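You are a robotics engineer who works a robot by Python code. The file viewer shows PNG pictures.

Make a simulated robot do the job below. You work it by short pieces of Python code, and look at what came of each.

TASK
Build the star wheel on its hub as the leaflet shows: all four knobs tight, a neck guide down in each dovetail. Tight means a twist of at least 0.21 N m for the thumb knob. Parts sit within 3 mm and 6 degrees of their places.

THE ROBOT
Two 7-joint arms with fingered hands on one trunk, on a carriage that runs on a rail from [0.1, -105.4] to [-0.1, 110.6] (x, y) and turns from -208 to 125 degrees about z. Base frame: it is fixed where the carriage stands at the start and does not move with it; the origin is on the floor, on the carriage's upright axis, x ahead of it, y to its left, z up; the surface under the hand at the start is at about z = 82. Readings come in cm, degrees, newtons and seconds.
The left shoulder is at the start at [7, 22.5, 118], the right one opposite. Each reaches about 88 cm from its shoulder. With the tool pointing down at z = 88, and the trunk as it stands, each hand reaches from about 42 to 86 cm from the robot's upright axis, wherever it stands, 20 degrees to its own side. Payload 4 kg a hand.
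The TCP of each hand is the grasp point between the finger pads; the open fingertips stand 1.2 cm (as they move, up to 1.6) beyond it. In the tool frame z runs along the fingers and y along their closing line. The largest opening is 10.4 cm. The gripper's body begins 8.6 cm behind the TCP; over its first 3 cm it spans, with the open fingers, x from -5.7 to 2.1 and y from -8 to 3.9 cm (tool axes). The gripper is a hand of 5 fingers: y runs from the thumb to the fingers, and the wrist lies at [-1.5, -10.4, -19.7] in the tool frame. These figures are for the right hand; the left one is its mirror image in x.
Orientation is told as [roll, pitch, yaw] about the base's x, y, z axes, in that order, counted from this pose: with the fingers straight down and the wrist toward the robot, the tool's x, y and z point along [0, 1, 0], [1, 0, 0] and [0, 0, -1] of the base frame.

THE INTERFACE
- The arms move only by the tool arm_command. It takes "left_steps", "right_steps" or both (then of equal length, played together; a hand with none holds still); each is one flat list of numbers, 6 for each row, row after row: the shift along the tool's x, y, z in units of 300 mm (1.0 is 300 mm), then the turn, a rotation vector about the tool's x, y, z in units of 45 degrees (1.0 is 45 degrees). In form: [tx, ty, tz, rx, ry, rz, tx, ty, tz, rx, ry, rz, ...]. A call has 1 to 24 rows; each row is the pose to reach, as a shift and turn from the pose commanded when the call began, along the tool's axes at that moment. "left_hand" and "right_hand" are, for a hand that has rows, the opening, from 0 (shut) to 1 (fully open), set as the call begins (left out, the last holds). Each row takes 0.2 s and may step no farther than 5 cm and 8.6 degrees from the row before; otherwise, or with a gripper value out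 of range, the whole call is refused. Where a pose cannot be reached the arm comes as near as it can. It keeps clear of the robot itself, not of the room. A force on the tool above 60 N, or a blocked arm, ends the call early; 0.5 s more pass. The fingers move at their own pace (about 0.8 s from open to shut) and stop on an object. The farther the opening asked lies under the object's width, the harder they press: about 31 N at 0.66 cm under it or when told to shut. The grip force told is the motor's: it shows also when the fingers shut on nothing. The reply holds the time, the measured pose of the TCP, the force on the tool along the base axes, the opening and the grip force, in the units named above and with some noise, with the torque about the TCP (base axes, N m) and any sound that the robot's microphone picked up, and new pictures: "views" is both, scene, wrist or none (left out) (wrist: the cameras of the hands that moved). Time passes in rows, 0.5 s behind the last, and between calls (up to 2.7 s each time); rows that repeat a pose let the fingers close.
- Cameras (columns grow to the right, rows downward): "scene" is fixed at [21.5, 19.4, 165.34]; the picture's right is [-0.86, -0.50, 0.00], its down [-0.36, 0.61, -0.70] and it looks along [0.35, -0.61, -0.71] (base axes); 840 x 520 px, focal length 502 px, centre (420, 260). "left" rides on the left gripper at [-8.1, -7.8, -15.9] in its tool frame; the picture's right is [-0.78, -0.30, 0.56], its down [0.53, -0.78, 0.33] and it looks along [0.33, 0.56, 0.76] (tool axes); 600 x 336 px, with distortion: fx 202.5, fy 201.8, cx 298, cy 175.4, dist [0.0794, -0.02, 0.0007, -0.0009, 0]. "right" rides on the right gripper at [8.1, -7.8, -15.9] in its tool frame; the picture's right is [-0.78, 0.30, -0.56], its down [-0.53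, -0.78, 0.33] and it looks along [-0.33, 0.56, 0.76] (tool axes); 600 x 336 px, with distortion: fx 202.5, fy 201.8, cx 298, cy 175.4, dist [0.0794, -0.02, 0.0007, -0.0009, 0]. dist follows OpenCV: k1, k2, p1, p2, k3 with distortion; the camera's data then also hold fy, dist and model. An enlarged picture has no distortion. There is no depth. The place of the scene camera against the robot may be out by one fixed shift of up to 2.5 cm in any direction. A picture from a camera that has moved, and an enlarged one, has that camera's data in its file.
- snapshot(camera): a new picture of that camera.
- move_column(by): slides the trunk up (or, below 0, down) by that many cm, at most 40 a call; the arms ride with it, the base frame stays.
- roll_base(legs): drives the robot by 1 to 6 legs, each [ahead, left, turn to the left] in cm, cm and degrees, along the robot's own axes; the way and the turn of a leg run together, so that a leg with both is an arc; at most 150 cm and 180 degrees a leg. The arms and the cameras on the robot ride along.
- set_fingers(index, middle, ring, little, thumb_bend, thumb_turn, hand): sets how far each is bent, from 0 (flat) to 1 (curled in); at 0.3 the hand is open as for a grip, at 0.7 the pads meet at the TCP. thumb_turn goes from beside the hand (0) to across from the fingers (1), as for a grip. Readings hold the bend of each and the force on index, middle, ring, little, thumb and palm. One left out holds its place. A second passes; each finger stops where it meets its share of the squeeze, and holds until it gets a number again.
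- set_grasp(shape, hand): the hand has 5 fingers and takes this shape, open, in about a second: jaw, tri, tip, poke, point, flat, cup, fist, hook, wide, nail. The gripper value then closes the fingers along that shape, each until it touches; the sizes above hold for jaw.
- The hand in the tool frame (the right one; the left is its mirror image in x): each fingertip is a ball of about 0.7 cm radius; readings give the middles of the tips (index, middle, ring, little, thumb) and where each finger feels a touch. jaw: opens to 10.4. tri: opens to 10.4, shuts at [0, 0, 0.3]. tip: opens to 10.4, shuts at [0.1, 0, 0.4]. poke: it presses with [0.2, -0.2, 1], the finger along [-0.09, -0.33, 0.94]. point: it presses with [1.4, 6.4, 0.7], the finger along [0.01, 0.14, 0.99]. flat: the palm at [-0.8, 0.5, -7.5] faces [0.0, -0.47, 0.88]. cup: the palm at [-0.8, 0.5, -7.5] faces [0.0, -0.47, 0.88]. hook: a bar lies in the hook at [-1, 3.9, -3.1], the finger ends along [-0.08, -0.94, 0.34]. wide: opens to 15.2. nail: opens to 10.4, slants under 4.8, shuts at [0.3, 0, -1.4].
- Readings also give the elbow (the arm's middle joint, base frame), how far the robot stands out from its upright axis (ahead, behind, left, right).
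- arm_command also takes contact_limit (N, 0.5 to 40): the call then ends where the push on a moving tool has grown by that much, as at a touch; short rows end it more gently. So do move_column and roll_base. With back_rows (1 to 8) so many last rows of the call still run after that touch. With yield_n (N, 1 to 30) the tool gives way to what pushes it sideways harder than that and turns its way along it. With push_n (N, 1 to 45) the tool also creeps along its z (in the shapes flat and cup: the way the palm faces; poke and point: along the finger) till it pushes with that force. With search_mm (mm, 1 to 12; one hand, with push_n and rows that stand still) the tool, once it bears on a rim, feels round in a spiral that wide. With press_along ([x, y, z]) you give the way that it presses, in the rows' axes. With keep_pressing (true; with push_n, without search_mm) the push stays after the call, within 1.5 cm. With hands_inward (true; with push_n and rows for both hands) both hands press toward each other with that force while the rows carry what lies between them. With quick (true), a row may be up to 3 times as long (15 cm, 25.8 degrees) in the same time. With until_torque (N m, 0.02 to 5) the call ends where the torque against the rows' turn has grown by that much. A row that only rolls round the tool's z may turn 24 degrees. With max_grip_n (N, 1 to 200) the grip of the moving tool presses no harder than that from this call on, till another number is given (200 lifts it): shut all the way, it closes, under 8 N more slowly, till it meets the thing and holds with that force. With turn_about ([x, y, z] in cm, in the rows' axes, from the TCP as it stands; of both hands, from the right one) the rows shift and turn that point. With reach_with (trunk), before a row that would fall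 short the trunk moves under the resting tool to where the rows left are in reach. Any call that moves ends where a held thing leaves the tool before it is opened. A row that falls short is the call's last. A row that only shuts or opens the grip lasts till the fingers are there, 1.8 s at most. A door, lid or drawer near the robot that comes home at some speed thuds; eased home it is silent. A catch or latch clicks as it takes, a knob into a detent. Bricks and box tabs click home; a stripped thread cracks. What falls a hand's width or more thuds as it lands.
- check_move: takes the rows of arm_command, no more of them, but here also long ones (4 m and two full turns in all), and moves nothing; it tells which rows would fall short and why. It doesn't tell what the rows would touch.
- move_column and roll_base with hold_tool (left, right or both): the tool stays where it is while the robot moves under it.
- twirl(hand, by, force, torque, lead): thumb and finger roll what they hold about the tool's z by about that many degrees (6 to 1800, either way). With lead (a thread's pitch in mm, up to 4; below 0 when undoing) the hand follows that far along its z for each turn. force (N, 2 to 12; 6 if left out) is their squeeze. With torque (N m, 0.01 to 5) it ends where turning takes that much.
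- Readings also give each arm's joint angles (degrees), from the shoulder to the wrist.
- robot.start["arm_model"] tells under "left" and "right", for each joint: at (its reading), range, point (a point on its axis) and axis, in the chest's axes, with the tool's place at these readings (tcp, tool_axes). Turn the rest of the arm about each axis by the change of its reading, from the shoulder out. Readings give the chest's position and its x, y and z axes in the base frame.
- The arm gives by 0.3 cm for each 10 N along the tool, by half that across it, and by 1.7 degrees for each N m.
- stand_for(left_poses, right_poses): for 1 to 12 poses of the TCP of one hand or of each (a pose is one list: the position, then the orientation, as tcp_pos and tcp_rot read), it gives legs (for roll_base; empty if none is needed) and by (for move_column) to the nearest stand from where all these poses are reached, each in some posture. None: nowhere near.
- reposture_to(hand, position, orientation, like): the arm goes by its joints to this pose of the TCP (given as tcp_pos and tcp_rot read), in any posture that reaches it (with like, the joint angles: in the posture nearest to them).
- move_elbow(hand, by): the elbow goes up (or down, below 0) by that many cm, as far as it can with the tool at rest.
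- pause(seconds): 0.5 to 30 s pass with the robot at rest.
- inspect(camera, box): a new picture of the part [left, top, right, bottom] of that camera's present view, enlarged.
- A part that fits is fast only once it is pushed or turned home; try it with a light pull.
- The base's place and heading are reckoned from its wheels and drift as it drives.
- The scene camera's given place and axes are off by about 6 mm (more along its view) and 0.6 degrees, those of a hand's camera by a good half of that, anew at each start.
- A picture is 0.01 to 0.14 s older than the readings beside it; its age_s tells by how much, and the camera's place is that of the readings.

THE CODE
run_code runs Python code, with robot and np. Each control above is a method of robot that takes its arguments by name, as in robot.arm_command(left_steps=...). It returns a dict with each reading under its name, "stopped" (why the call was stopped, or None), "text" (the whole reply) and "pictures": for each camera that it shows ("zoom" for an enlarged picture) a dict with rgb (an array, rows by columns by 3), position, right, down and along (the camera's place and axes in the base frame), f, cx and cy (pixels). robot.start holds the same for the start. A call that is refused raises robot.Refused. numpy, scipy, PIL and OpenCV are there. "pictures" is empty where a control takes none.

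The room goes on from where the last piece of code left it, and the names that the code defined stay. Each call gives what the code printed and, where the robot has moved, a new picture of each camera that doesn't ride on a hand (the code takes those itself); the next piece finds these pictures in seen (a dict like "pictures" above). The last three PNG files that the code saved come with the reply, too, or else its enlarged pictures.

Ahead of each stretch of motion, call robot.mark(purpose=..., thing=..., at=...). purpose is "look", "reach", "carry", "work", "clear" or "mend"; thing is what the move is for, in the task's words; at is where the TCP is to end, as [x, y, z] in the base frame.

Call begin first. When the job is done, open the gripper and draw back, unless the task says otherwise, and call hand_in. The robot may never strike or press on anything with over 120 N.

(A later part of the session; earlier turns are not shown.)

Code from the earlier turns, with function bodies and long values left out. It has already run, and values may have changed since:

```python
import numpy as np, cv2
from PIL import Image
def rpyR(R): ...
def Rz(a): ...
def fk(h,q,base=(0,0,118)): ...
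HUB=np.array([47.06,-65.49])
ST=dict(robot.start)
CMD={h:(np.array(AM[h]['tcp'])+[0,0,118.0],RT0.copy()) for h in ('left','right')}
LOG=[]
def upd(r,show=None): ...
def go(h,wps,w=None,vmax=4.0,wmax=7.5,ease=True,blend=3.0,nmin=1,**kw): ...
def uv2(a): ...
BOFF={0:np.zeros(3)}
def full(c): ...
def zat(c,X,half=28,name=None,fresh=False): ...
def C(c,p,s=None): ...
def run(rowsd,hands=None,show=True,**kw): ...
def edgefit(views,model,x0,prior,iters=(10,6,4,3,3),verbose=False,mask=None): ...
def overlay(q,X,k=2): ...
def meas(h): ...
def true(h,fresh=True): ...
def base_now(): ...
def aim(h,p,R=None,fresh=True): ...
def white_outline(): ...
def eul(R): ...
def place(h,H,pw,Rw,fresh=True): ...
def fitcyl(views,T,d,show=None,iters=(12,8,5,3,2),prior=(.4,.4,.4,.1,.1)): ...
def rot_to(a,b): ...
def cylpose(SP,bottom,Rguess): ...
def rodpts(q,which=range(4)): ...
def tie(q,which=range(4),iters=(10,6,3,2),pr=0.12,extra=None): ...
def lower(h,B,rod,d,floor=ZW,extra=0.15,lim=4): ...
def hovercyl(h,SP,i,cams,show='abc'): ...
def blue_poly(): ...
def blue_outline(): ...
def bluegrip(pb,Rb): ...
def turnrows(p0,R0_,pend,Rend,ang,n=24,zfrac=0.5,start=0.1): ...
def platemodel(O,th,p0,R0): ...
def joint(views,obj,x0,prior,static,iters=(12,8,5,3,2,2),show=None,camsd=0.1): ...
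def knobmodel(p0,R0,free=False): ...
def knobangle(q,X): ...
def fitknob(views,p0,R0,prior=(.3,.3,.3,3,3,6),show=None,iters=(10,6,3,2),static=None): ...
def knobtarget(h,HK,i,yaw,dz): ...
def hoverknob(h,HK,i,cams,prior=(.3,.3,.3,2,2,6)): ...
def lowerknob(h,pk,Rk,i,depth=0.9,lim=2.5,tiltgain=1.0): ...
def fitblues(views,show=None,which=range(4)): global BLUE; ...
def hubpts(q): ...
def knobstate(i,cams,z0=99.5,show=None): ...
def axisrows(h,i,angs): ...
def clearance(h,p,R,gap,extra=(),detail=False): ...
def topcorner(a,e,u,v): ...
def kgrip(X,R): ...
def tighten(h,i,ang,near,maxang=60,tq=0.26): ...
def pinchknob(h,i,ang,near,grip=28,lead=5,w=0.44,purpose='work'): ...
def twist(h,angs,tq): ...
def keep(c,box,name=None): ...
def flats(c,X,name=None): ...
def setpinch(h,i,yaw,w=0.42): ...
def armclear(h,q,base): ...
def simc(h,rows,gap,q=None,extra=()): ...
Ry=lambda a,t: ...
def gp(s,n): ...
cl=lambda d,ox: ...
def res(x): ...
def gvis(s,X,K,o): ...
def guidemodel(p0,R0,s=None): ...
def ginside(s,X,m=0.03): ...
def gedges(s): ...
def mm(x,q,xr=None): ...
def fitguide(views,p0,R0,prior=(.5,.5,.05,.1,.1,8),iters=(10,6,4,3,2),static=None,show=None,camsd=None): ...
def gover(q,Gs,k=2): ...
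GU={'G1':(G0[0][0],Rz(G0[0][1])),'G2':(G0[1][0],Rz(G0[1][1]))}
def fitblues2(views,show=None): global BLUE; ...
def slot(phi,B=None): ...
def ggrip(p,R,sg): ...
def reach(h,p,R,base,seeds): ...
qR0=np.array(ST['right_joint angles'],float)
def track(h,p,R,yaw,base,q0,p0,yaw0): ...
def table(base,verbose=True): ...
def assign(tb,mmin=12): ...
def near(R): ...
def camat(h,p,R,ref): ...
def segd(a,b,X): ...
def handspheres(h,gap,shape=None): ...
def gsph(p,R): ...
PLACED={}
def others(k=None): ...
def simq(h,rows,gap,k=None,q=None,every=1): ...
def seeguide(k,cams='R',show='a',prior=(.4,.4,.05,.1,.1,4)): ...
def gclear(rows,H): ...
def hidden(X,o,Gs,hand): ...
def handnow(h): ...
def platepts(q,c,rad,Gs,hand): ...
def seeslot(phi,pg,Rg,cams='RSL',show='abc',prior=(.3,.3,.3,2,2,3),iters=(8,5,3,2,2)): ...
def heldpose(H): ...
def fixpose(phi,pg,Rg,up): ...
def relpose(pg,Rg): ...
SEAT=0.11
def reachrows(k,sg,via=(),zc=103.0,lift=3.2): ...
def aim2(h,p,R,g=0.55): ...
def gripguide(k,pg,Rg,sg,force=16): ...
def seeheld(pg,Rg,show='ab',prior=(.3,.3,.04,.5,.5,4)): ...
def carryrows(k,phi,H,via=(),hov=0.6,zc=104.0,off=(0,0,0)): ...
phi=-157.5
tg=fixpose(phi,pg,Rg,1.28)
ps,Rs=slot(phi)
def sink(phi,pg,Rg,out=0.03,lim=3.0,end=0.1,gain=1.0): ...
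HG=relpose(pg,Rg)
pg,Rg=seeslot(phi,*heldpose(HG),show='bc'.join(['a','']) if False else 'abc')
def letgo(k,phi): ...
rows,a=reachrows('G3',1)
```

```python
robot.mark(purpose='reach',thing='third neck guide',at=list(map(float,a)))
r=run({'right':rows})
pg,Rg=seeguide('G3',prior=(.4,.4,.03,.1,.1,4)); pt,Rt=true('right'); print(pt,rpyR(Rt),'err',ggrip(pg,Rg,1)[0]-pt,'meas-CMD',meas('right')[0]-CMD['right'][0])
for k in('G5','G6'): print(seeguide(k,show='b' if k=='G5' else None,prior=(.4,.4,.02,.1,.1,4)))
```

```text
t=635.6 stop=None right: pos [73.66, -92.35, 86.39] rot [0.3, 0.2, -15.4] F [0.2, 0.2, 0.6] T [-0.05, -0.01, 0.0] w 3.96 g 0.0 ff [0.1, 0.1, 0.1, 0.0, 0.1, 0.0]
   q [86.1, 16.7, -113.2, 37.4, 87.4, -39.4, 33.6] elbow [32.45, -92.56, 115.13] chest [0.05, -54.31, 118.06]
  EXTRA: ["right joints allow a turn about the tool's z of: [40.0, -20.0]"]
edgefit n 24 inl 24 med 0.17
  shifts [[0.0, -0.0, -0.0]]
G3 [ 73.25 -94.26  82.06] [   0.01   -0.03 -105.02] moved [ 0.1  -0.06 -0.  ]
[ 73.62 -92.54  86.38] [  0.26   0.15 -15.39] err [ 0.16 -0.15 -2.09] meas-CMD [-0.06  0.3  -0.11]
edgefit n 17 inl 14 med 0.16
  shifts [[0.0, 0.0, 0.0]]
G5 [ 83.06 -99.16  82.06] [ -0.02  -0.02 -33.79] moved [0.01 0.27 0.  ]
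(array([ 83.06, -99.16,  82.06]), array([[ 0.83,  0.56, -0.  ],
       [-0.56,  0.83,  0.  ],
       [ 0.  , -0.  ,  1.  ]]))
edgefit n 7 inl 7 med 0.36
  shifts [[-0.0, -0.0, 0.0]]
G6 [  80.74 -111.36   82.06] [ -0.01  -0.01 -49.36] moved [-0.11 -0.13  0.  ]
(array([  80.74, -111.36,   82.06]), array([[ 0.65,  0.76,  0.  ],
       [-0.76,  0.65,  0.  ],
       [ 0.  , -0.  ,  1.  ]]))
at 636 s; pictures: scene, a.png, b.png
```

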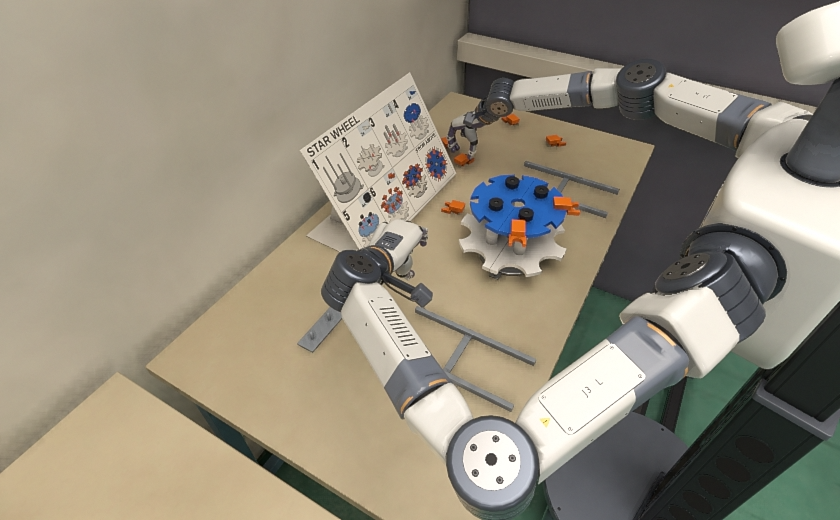

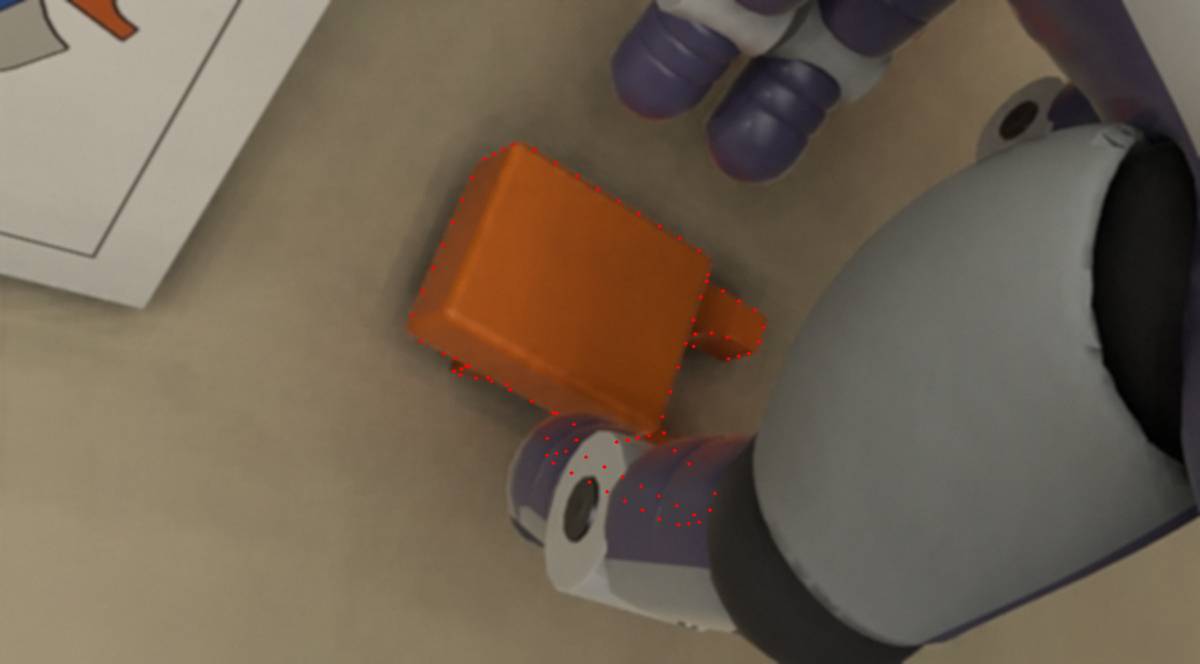

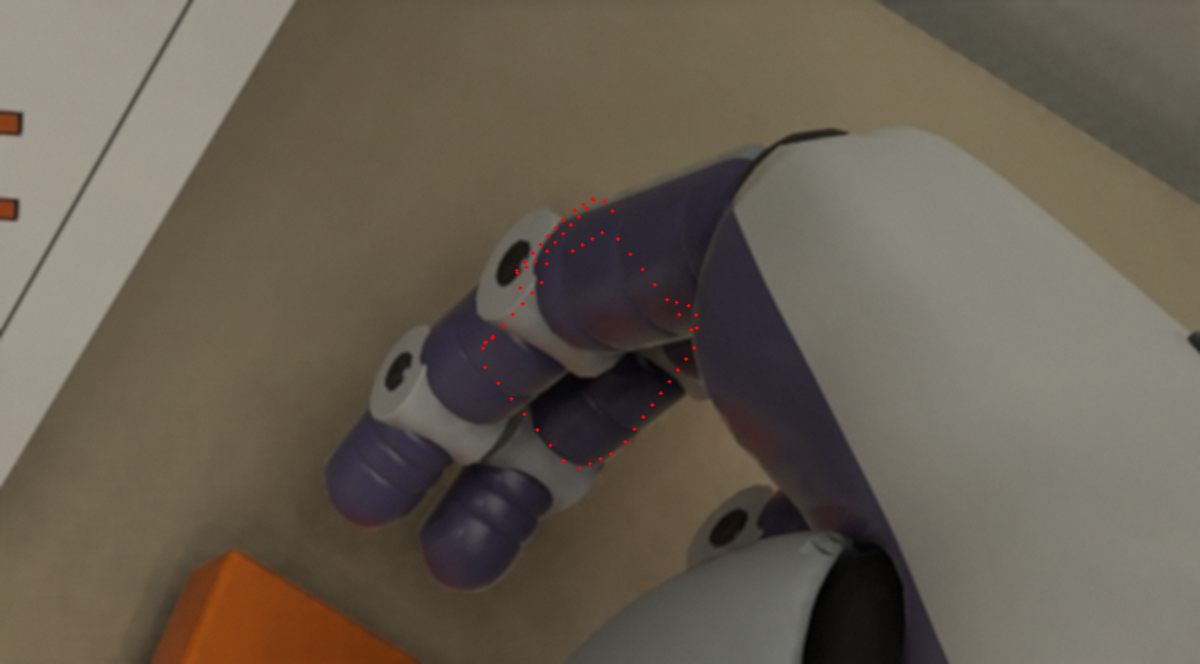

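```python
def gripguide(k,pg,Rg,sg,force=16):
    p,R=ggrip(pg,Rg,sg); p=p+[0,0,0.04]; tg=aim('right',p,R); r=go('right',[tg],vmax=1.1)
    pt,Rt=true('right'); print('grip err in tool',(p-pt)@Rt)
    r=run({'right':[CMD['right']]},{'right':0.0},max_grip_n=force); ft=ST['right_fingertips']; print(ft[0],ft[1],ft[4])
    return seeheld(pg,Rg)
HG=gripguide('G3',pg,Rg,1); phi=-112.5
rows=carryrows('G3',phi,HG,hov=0.7)
```

```text
t=636.6 stop=None right: pos [73.96, -92.61, 84.3] rot [-0.1, -0.2, -14.8] F [0.3, -0.5, -0.4] T [-0.01, 0.0, -0.03] w 3.96 g 0.0 ff [0.0, 0.1, 0.0, 0.0, 0.0, 0.1]
   q [83.4, 15.2, -112.2, 33.7, 87.4, -37.6, 31.3] elbow [32.71, -92.06, 113.71] chest [0.06, -54.3, 118.06]
  EXTRA: ["right joints allow a turn about the tool's z of: [30.0, -10.0]"]
grip err in tool [-0.   -0.02 -0.01]
t=638.2 stop=None right: pos [73.94, -92.66, 84.3] rot [-0.1, -0.2, -14.8] F [-0.4, -0.2, -0.5] T [-0.03, 0.01, -0.02] w 2.31 g 16.0 ff [7.6, 7.3, 0.0, 0.0, 15.1, 0.0]
   q [83.4, 15.2, -112.2, 33.8, 87.3, -37.6, 31.3] elbow [32.71, -92.06, 113.71] chest [0.04, -54.31, 118.06]
  EXTRA: ["right joints allow a turn about the tool's z of: [30.0, -10.0]"]
[0.95, 1.9, 0.5] [-0.91, 1.92, 0.42] [0.05, -1.82, 0.31]
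edgefit n 72 inl 71 med 0.15
[ 73.28 -94.26  82.06] [   0.      0.07 -106.68] in tool [-1.6  -0.08  2.26] scene shift [ 0.07 -0.05  0.06]
right 16 rows; min {'white': (11.3, 15), 'blue': (1.9, 15), 'knobs': (1.9, 15), 'table': (2.7, 0), 'leaf': (4.7, 0), 'extra': (3.5, 15), 'arm': (10.7, 0), 'wall': (32.2, 10), '-e': (-0.01, 3), 'lim': (14, 13)} q [ 94.  37. -90. 130.  57. -97.  99.]
guide [23.7, 23.5, 22.0, 19.6, 17.5, 15.3, 12.6, 10.4, 8.6, 6.6, 4.9, 3.9, 3.4, 1.5, 0.6, 0.4]
every row is in reach
at 638 s; pictures: scene, a.png, b.png
```

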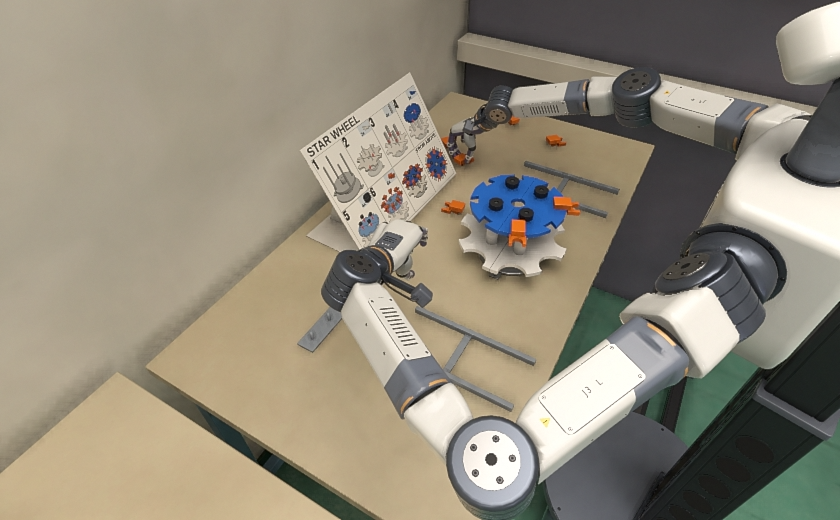

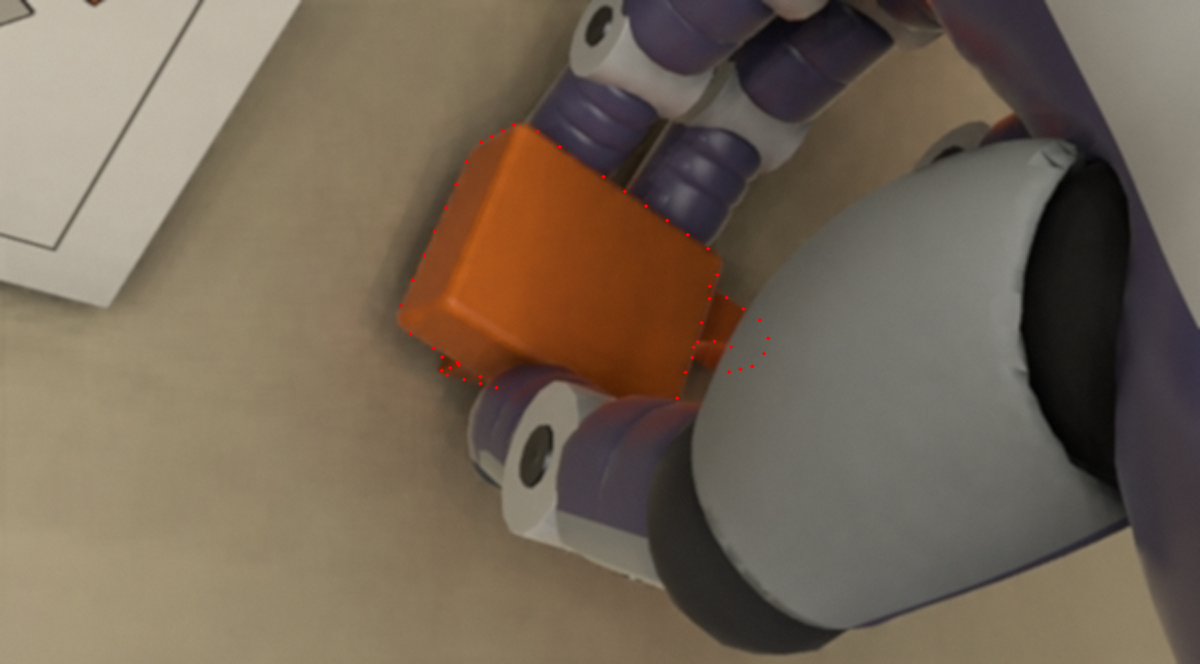

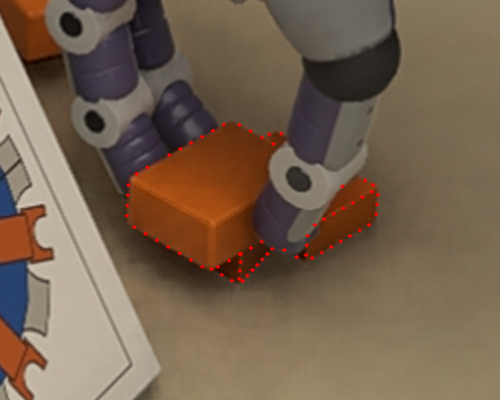

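```python
rows=carryrows('G3',phi,HG,hov=0.75,off=uv2(phi)*0.3)
robot.mark(purpose='carry',thing='neck guide into its dovetail',at=list(map(float,ggrip(*slot(phi),1)[0])))
r=run({'right':rows})
pg,Rg=seeslot(phi,*heldpose(HG))
```

```text
right 16 rows; min {'white': (11.4, 15), 'blue': (2.0, 15), 'knobs': (2.2, 15), 'table': (2.7, 0), 'leaf': (4.7, 0), 'extra': (3.7, 15), 'arm': (10.7, 0), 'wall': (32.1, 10), '-e': (-0.01, 3), 'lim': (14, 13)} q [ 94.  38. -90. 130.  57. -97.  99.]
guide [23.7, 23.5, 22.0, 19.6, 17.5, 15.4, 12.7, 10.5, 8.7, 6.7, 5.0, 4.0, 3.5, 1.8, 0.9, 0.7]
every row is in reach
t=641.8 stop=None right: pos [43.33, -74.29, 100.4] rot [0.0, -0.3, -21.5] F [0.2, -0.4, -0.8] T [0.0, 0.02, -0.01] w 2.2 g 15.7 ff [7.4, 7.9, 0.0, 0.1, 15.2, 0.0]
   q [121.5, 32.2, -119.1, 129.9, 65.9, -74.6, 110.4] elbow [23.82, -99.68, 132.87] chest [0.01, -54.34, 118.29]
  EXTRA: ["right joints allow a turn about the tool's z of: [110.0, -250.0]"]
edgefit n 210 inl 209 med 0.18
  shifts [[0.07, -0.1, -0.06], [0.01, -0.0, 0.01], [-0.01, 0.02, -0.03]]
slot -112.5 key off (out, side, up over seat) [0.26 0.07 1.77] turn [0.14 0.35 0.58]
at 642 s; pictures: scene, a.png, b.png, c.png
```

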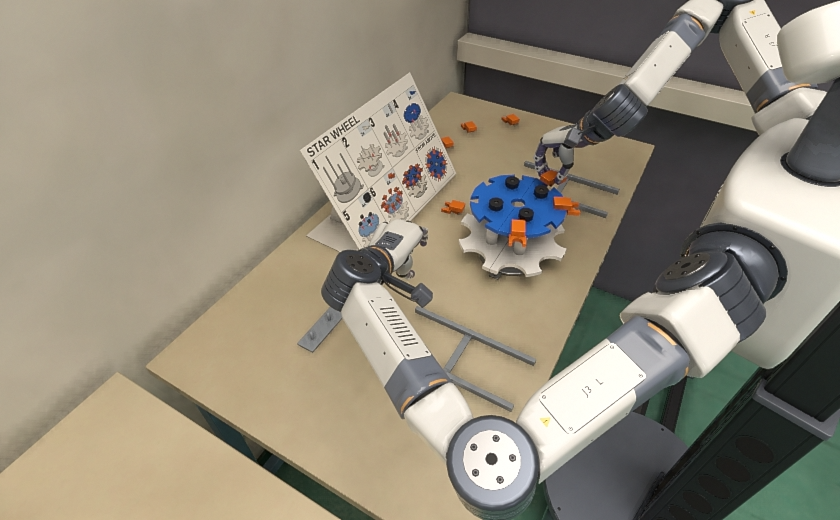

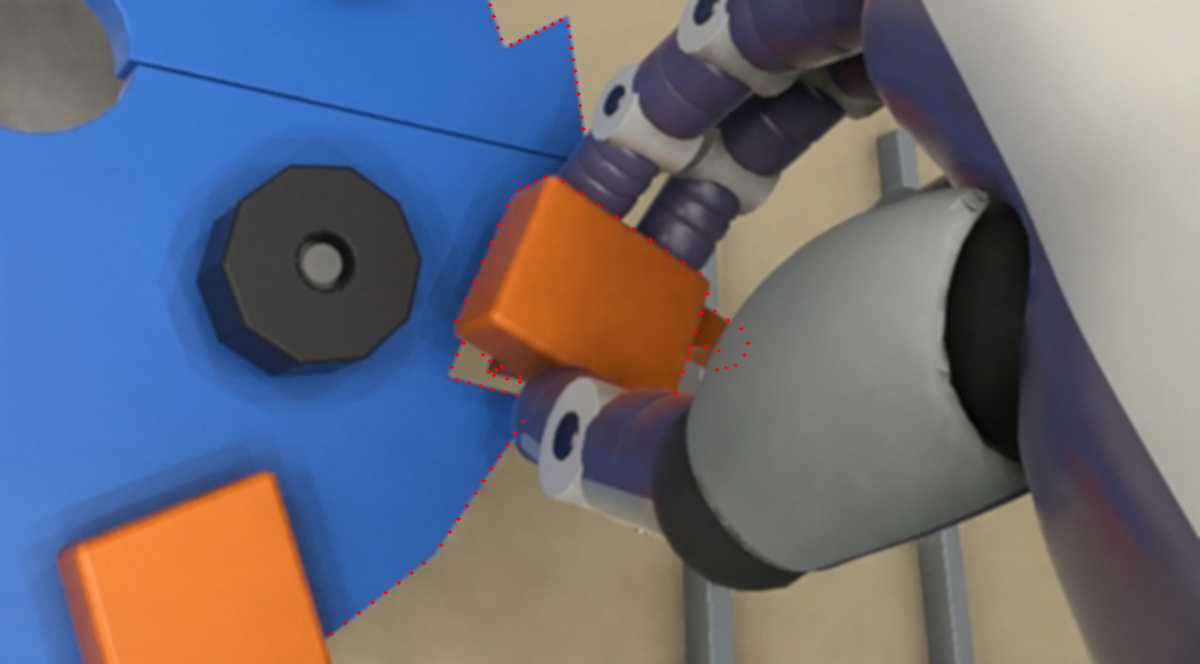

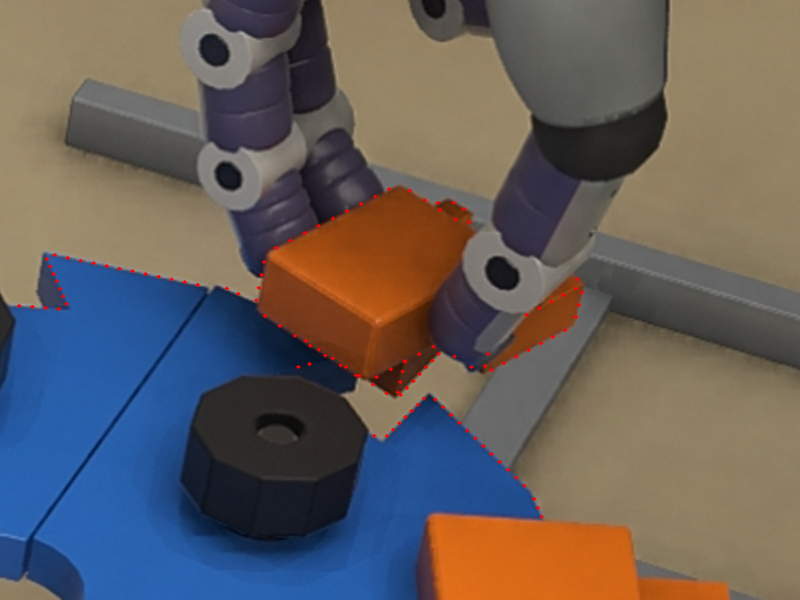

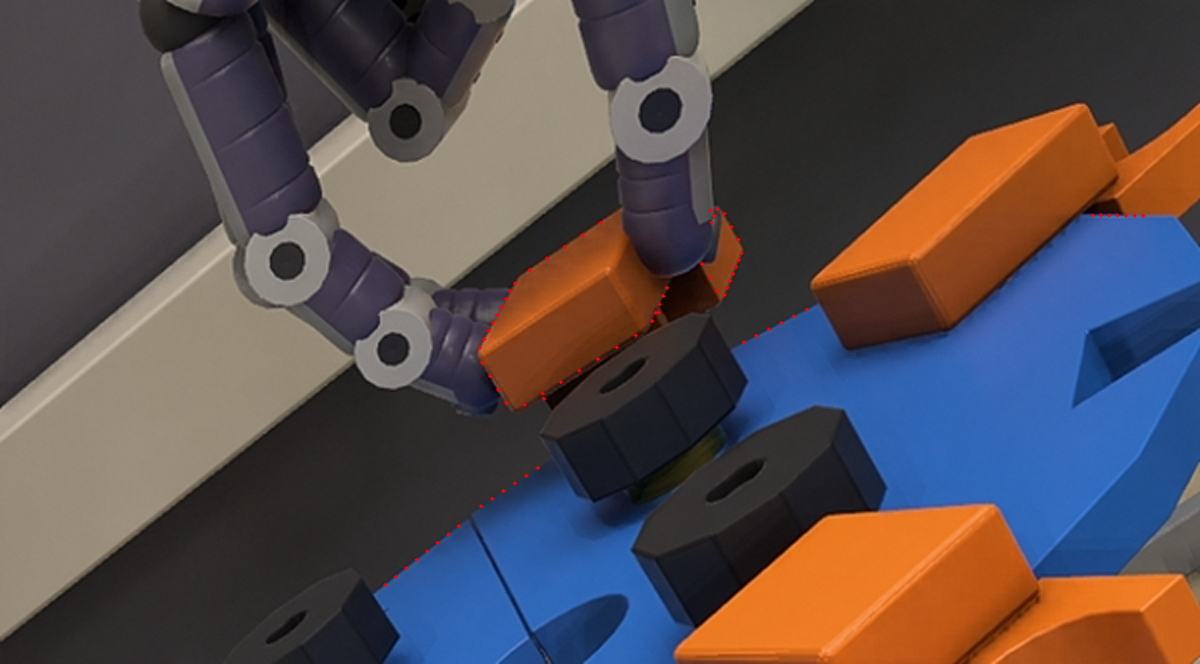

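```python
def insert(phi,pg,Rg,tol=0.16):
    tg=fixpose(phi,pg,Rg,1.28); tg=(tg[0]+uv2(phi)*0.03,tg[1]); r=go('right',[tg],vmax=0.35,wmax=1.5,ease=False,nmin=2)
    ps,Rs=slot(phi); pg,Rg=seeslot(phi,ps+[0,0,1.28],Rs,show=None); key=np.array([-1.5,0,0]); e=(pg+Rg@key-ps-Rs@key)@Rs
    if np.hypot(*e[:2])>tol+0.1: print('too far off'); return pg,Rg
    H=relpose(pg,Rg); r=sink(phi,pg,Rg,end=0.14)
    return seeslot(phi,*heldpose(H))
pg,Rg=insert(phi,pg,Rg)
```

```text
t=642.6 stop=None right: pos [43.46, -74.02, 99.93] rot [-0.5, 0.0, -21.9] F [0.6, -0.3, -0.2] T [-0.01, 0.03, 0.0] w 2.2 g 16.0 ff [7.2, 7.9, 0.0, 0.0, 15.1, 0.0]
   q [120.8, 31.1, -119.1, 129.4, 66.1, -75.0, 111.1] elbow [24.4, -98.94, 132.96] chest [0.04, -54.31, 118.28]
  EXTRA: ["right joints allow a turn about the tool's z of: [110.0, -250.0]"]
edgefit n 185 inl 185 med 0.12
  shifts [[-0.15, -0.06, 0.02], [0.0, -0.01, 0.01], [-0.02, 0.04, -0.02]]
slot -112.5 key off (out, side, up over seat) [-0.03  0.    1.29] turn [-0.12 -0.24  0.05]
t=644.8 stop=None right: pos [43.25, -74.02, 98.96] rot [-0.2, -0.4, -21.9] F [1.0, -0.2, -0.5] T [0.0, 0.01, 0.01] w 1.96 g 15.9 ff [7.2, 7.0, 0.1, 0.1, 13.9, 0.0]
   q [119.4, 31.2, -119.9, 130.0, 63.6, -75.0, 112.7] elbow [24.5, -99.22, 132.4] chest [0.03, -54.33, 118.28]
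  EXTRA: ["right joints allow a turn about the tool's z of: [110.0, -60.0]"]
edgefit n 126 inl 126 med 0.18
  shifts [[0.02, -0.01, -0.05], [0.01, -0.0, 0.01], [-0.01, 0.03, -0.02]]
slot -112.5 key off (out, side, up over seat) [ 0.   -0.08  0.27] turn [-4.42  1.89  1.44]
at 645 s; pictures: scene, a.png, b.png, c.png
```

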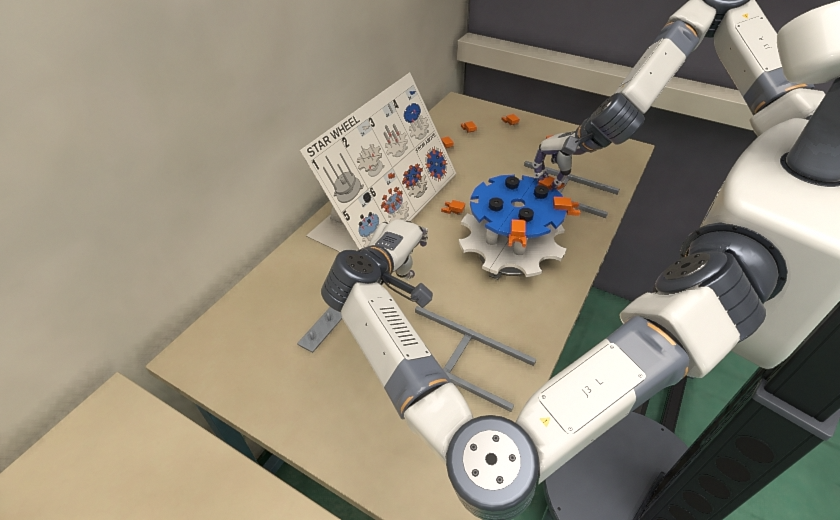

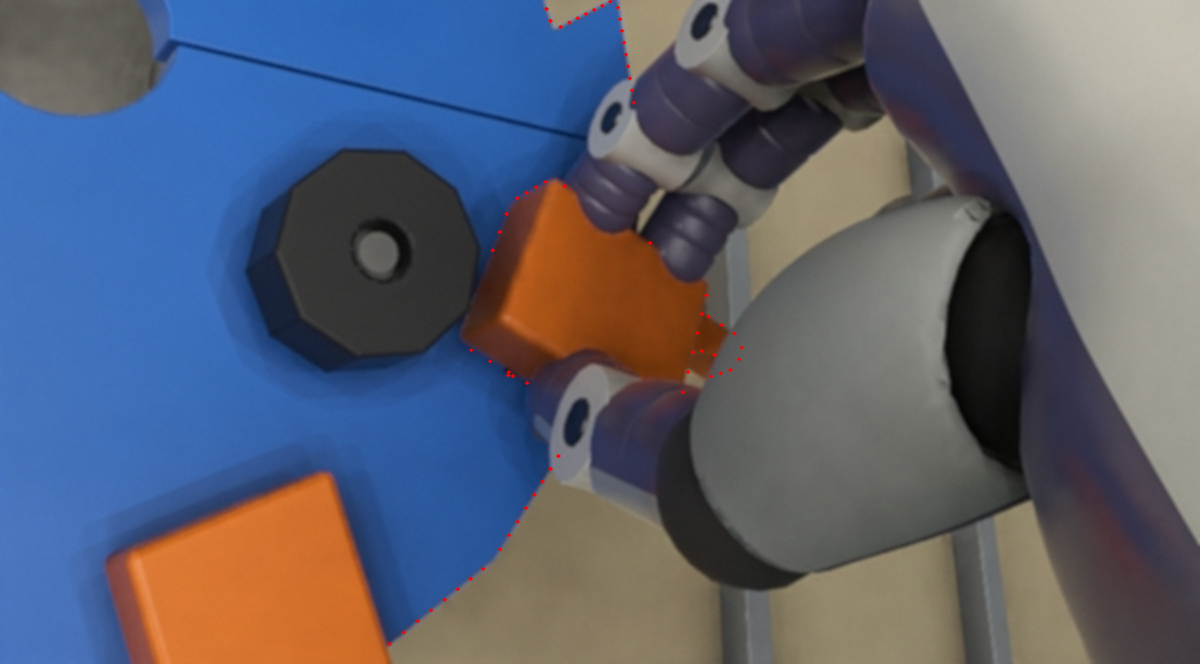

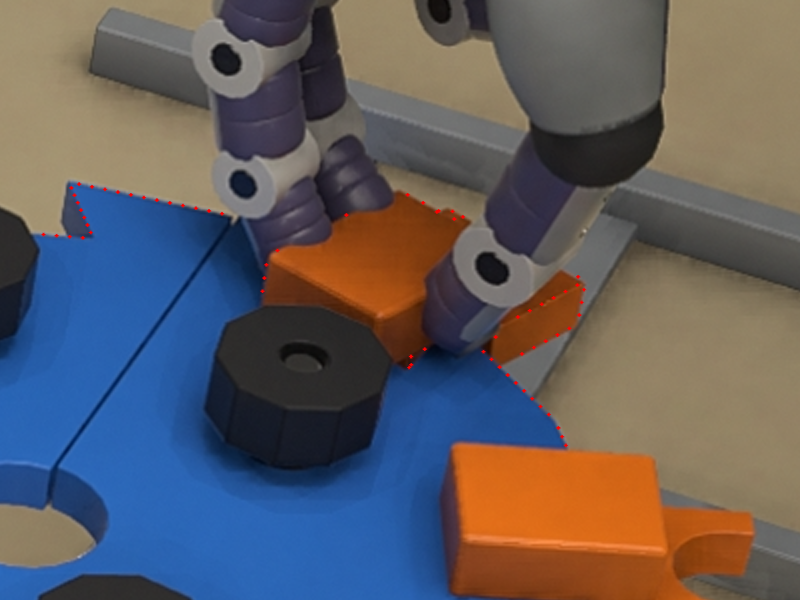

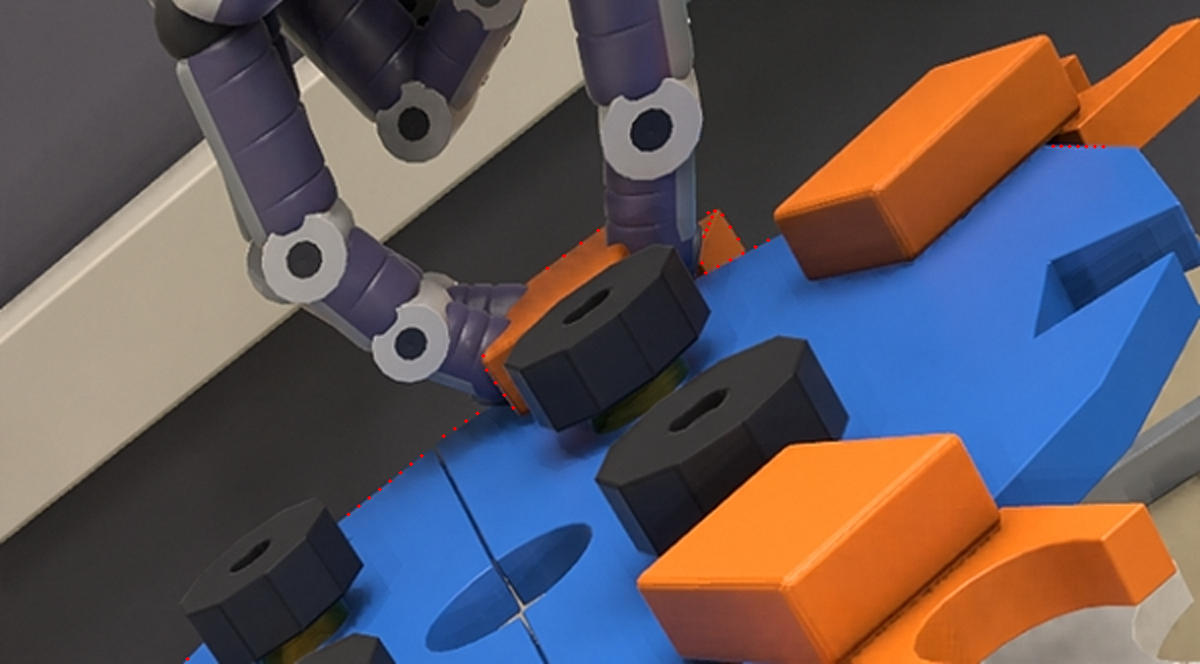

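```python
letgo('G3',phi)
```

```text
t=646.6 stop=None right: pos [43.39, -73.85, 99.16] rot [-0.2, -0.4, -21.9] F [1.1, 0.0, -0.3] T [-0.02, 0.02, 0.06] w 4.13 g 0.1 ff [0.0, 0.0, 0.0, 0.0, 0.0, 0.0]
   q [119.7, 31.2, -119.5, 130.0, 64.2, -75.2, 112.4] elbow [24.68, -99.35, 132.39] chest [0.02, -54.32, 118.28]
  EXTRA: ["right joints allow a turn about the tool's z of: [110.0, -60.0]"]
edgefit n 145 inl 144 med 0.17
  shifts [[-0.05, 0.0, -0.04], [0.0, -0.0, 0.01], [-0.05, 0.01, -0.04]]
slot -112.5 key off (out, side, up over seat) [0.05 0.03 0.09] turn [0.19 0.27 1.39]
meas-CMD [ 0.12  0.25 -0.22] [ 0.22 -0.1   0.25]
at 647 s; pictures: scene, a.png, b.png
```

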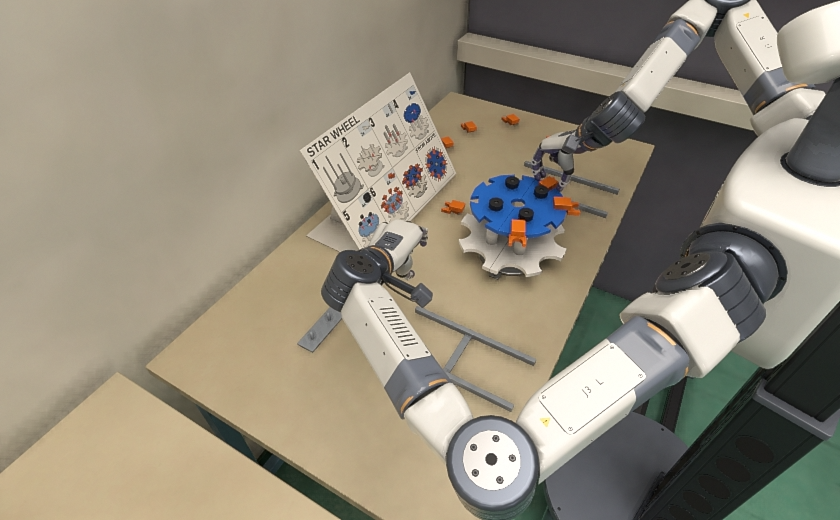

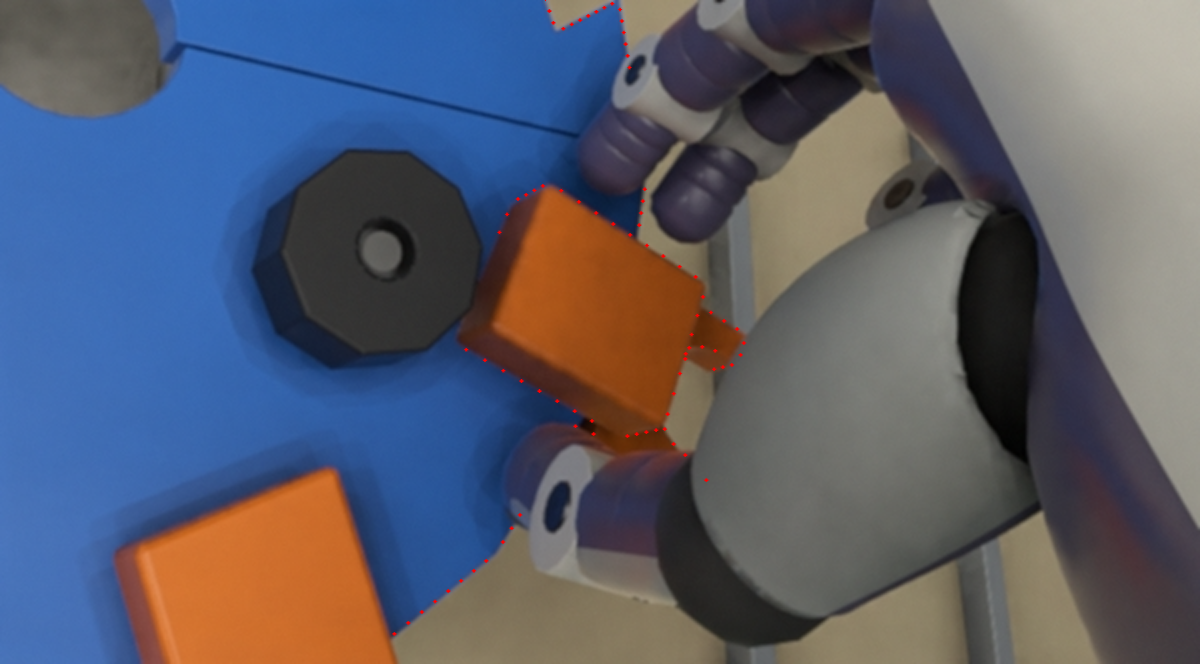

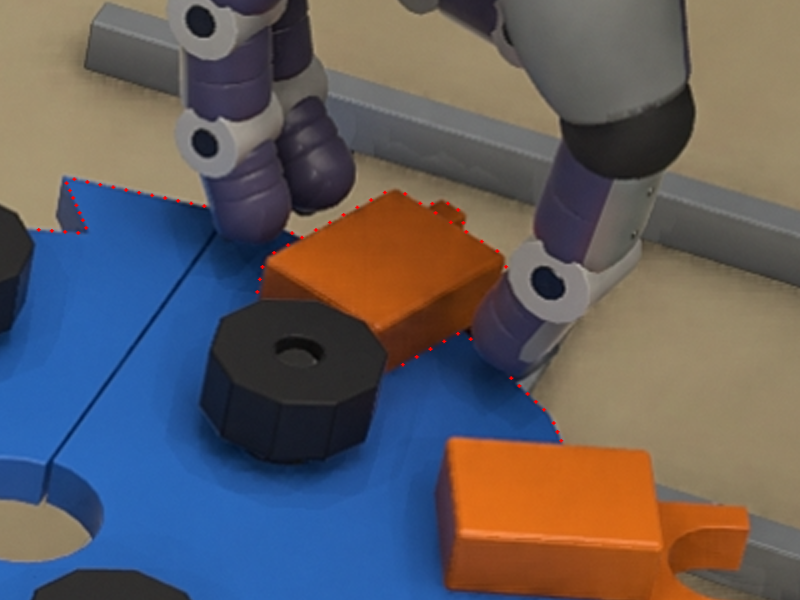

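```python
need=[('G1',1),('G5',1),('G6',1),('G8',1),('G7',-1),(157.5,-1),(-67.5,1),(-22.5,1),(22.5,1),(67.5,1)]
GU['G5']=(np.array([83.05,-99.6,82.06]),Rz(-37))
print(need)
for y in(-74,-78,-82,-86):
    for hd in(20,28,36,44):
        for cz in(112,118.2):
            tb=table((y,hd,cz),False); sh=fk('right',qR0,(y,hd,cz))[2][1]
            if all(tb[k][1]<0.1 for k in need): print(y,hd,cz,'sh',sh.round(),[tb[k][2] for k in need],'elb y',min(tb[k][3][1] for k in need))
```

```text
[('G1', 1), ('G5', 1), ('G6', 1), ('G8', 1), ('G7', -1), (157.5, -1), (-67.5, 1), (-22.5, 1), (22.5, 1), (67.5, 1)]
-74 20 112 sh [ 14. -93. 112.] [42, 29, 18, 34, 11, 12, 13, 35, 33, 13] elb y -122.0
-74 28 112 sh [ 17. -91. 112.] [46, 41, 31, 24, 16, 6, 7, 28, 35, 15] elb y -121.0
-74 28 118.2 sh [ 17. -91. 118.] [50, 34, 22, 15, 24, 5, 5, 27, 40, 19] elb y -120.0
-78 20 112 sh [ 14. -97. 112.] [42, 35, 33, 44, 14, 18, 17, 38, 34, 13] elb y -126.0
-78 20 118.2 sh [ 14. -97. 118.] [46, 27, 24, 42, 20, 17, 16, 37, 38, 16] elb y -125.0
-78 28 112 sh [ 17. -95. 112.] [46, 46, 42, 27, 19, 12, 11, 31, 35, 15] elb y -125.0
-78 28 118.2 sh [ 17. -95. 118.] [50, 40, 36, 17, 27, 10, 9, 30, 40, 19] elb y -124.0
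-78 36 112 sh [ 19. -92. 112.] [51, 51, 34, 27, 19, 5, 5, 25, 37, 17] elb y -123.0
-78 36 118.2 sh [ 19. -92. 118.] [57, 47, 25, 8, 28, 4, 3, 24, 43, 21] elb y -122.0
-82 20 112 sh [  14. -101.  112.] [43, 38, 41, 47, 16, 24, 22, 42, 34, 12] elb y -130.0
-82 20 118.2 sh [  14. -101.  118.] [47, 31, 34, 45, 22, 23, 20, 41, 39, 16] elb y -129.0
-82 28 112 sh [ 17. -99. 112.] [46, 50, 49, 30, 22, 18, 15, 35, 36, 14] elb y -129.0
-82 28 118.2 sh [ 17. -99. 118.] [51, 44, 44, 22, 30, 17, 14, 34, 40, 18] elb y -128.0
-82 36 112 sh [ 19. -96. 112.] [51, 56, 39, 29, 23, 11, 9, 28, 37, 17] elb y -127.0
-82 36 118.2 sh [ 19. -96. 118.] [56, 52, 32, 14, 32, 10, 7, 27, 43, 21] elb y -126.0
-82 44 112 sh [ 21. -93. 112.] [53, 41, 30, 32, 19, 5, 3, 23, 39, 19] elb y -125.0
-86 20 112 sh [  14. -105.  112.] [44, 40, 46, 49, 19, 31, 25, 46, 35, 10] elb y -133.0
-86 20 118.2 sh [  14. -105.  118.] [46, 33, 40, 48, 24, 30, 26, 46, 36, 11] elb y -132.0
-86 28 112 sh [  17. -103.  112.] [46, 52, 54, 34, 25, 25, 20, 40, 36, 14] elb y -132.0
-86 28 118.2 sh [  17. -103.  118.] [51, 46, 50, 27, 32, 23, 19, 38, 41, 17] elb y -131.0
-86 36 112 sh [  19. -100.  112.] [50, 59, 46, 31, 27, 18, 14, 33, 37, 16] elb y -131.0
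-86 36 118.2 sh [  19. -100.  118.] [55, 55, 40, 18, 33, 17, 12, 31, 42, 20] elb y -130.0
-86 44 112 sh [ 21. -97. 112.] [56, 48, 34, 32, 24, 12, 8, 26, 39, 18] elb y -129.0
-86 44 118.2 sh [ 21. -97. 118.] [60, 41, 19, 25, 32, 10, 6, 25, 45, 22] elb y -128.0
at 647 s; pictures: none, as the robot has not moved
```

```python
ps_=[]
for k,sg in need:
    p,R=ggrip(*(GU[k] if isinstance(k,str) else slot(k)),sg); ps_.append([float(v) for v in np.r_[p,rpyR(R)]])
r=robot.stand_for(right_poses=ps_); print(r['text']); print(ST['robot x, y, heading'],ST['stands out'])
prev=None
for l in LOG:
    v=l.get('robot x, y, heading')
    if v is not None and (prev is None or abs(v[1]-prev[1])>2 or abs(v[2]-prev[2])>2): print(l['time'],v,l['text'][-300:] if prev is not None else ''); prev=v
```

```text
legs: [[7.62, -34.1, 0.0], [0.0, 0.0, 60.0]]
by: -10.0
[-0.37, -53.89, -12.5] [56.1, 52.9, 185.2, 74.1]
0.9 [-0.26, -0.27, 0.0] 
42.7 [-0.37, -53.88, -12.5] , 32.8]
right_elbow: [6.26, -107.88, 133.32]
trunk travel left (down, up): [-67.5, 26.5]
robot x, y, heading: [-0.37, -53.88, -12.5]
stands out: [61.3, 52.9, 185.2, 74.1]
chest position: [0.02, -54.43, 118.03]
chest axes: [[0.9763, -0.2164, -0.0003], [0.2164, 0.9763, 0.0008], [0.0001, -0.0009, 1.0]]
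at 647 s; pictures: scene
```

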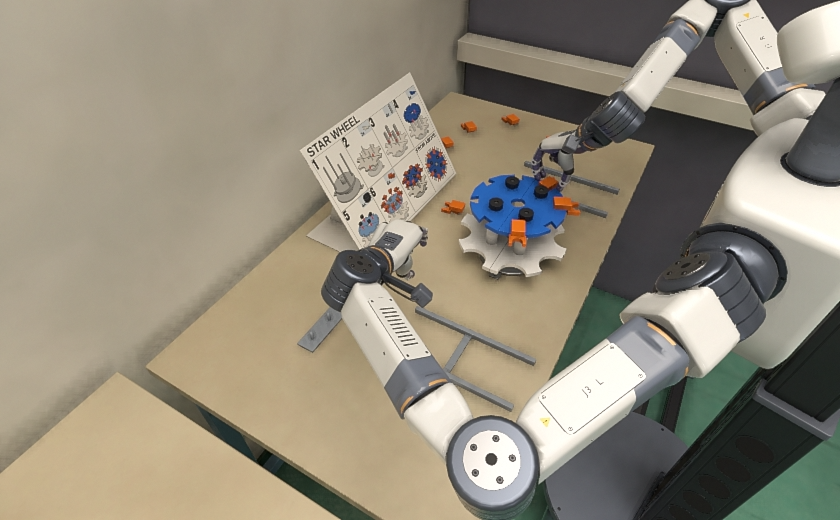

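```python
p0,R0_=CMD['right']; robot.mark(purpose='clear',thing='draw back from the neck guide',at=list(map(float,p0+[0,0,6])))
r=go('right',[(p0+[0,0,6],R0_)],vmax=3)
a,Ra=ggrip(*GU['G1'],1); robot.mark(purpose='reach',thing='fourth neck guide',at=list(map(float,a)))
r=robot.roll_base(legs=[[-2.24,-27.2,34.5]]); upd(r,['left','right']); print(ST['robot x, y, heading'])
STAND=2; BOFF[2]=np.zeros(3)
for h in('left','right'): CMD[h]=meas(h)
Image.fromarray(full('L')['rgb']).save('a.png'); Image.fromarray(full('R')['rgb']).save('b.png')
```

```text
t=647.9 stop=None right: pos [43.31, -74.15, 105.31] rot [-0.2, -0.4, -21.9] F [-0.7, -0.2, -0.6] T [0.0, 0.02, -0.01] w 4.13 g 0.2 ff [0.0, 0.1, 0.1, 0.0, 0.0, 0.0]
   q [126.9, 33.3, -114.7, 128.6, 74.8, -76.6, 105.3] elbow [21.81, -99.79, 135.13] chest [0.02, -54.33, 118.32]
  EXTRA: ["right joints allow a turn about the tool's z of: [110.0, -250.0]"]
t=650.3 stop=None left: pos [35.79, -34.32, 100.94] rot [-0.1, -30.2, -49.7] F [-0.5, -0.1, 0.1] T [-0.01, 0.03, 0.0] w 4.82 g 0.1 ff [0.0, 0.0, 0.1, 0.1, 0.1, 0.1]
   q [40.8, 73.5, -39.4, 96.1, 139.1, -60.6, -71.4] elbow [-6.98, -24.24, 110.82] chest [0.05, -80.71, 118.32]
t=650.3 stop=None right: pos [46.82, -72.13, 105.39] rot [0.0, -0.2, 13.0] F [-0.5, 0.2, 0.2] T [0.02, -0.01, -0.02] w 4.13 g 0.1 ff [0.1, 0.0, 0.0, 0.0, 0.1, 0.1]
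   q [126.8, 33.4, -114.8, 128.5, 74.7, -76.6, 105.2] elbow [44.17, -105.49, 135.3] chest [0.05, -80.71, 118.32]
[0.11, -80.75, 22.5]
at 650 s; pictures: scene, a.png, b.png
```

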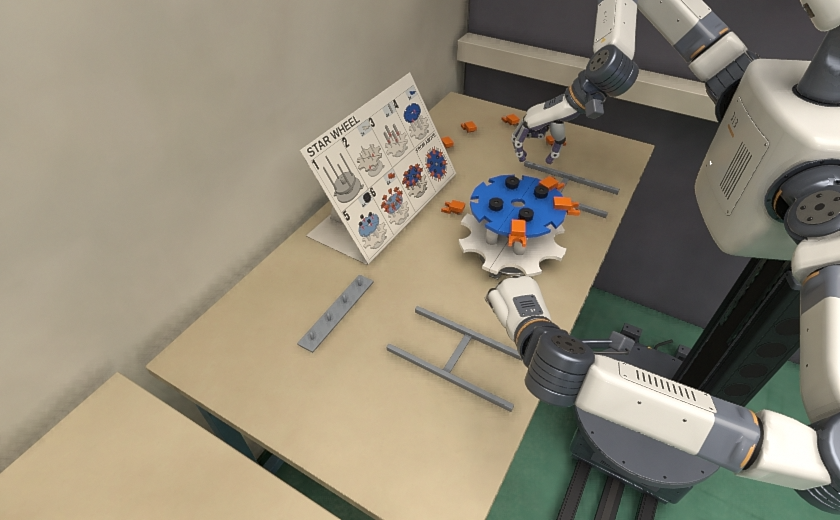

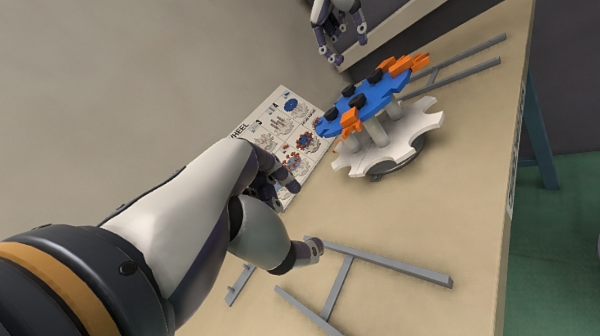

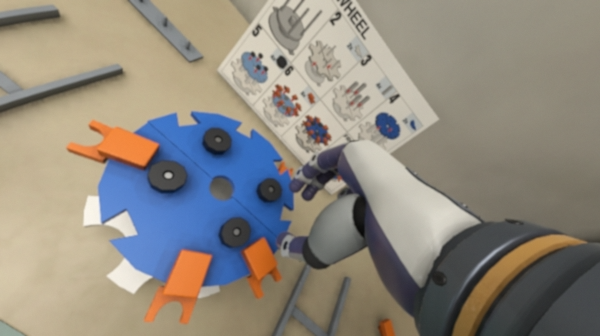

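```python
def drift(c,half):
    q=C(c,zat(c,np.r_[HUB,97.6],half)); full('right' and 'R'); X,T=platepts(q,np.r_[HUB,97.6],20,[slot(s) for s in PLACED.values()],handnow('right')); c0=np.r_[HUB,97.6]
    m=lambda x,q_,xr=None:((X-c0)@Rz(x[3]).T+c0+x[:3],T@Rz(x[3]).T)
    x=edgefit([q],m,np.zeros(4),np.array([.5,.5,.1,1.]),iters=(12,8,4,2,2),verbose=True); print(c,x); return x,q,m
xR,q,m=drift('R',100); Image.fromarray(overlay(q,m(xR,q)[0])).save('a.png')
xL,q,m=drift('L',45); Image.fromarray(overlay(q,m(xL,q)[0])).save('b.png')
rows,a=reachrows('G1',1,lift=0.01,zc=104)
print([min(clearance('right',p,R,4.0,others('G1'),detail=True).values()) for p,R in rows])
```

```text
edgefit n 217 inl 216 med 0.13
R [-0.01  0.    0.16 -0.01]
edgefit n 182 inl 179 med 0.16
L [ 0.06 -0.02  0.07  0.25]
right 18 rows; min {'white': (3.8, 17), 'blue': (4.7, 12), 'knobs': (4.5, 2), 'table': (1.1, 17), 'leaf': (6.3, 17), 'extra': (5.4, 0), 'arm': (9.2, 17), 'wall': (22.8, 6), '-e': (-0.01, 2), 'lim': (16, 0)} q [ 58.  34. -57.  67.  91. -69. -56.]
every row is in reach
[4.8, 4.6, 4.5, 4.5, 4.7, 5.1, 5.7, 5.8, 5.9, 6.1, 6.4, 5.4, 4.7, 5.0, 5.1, 4.2, 3.3]
at 650 s; pictures: scene, a.png, b.png
```

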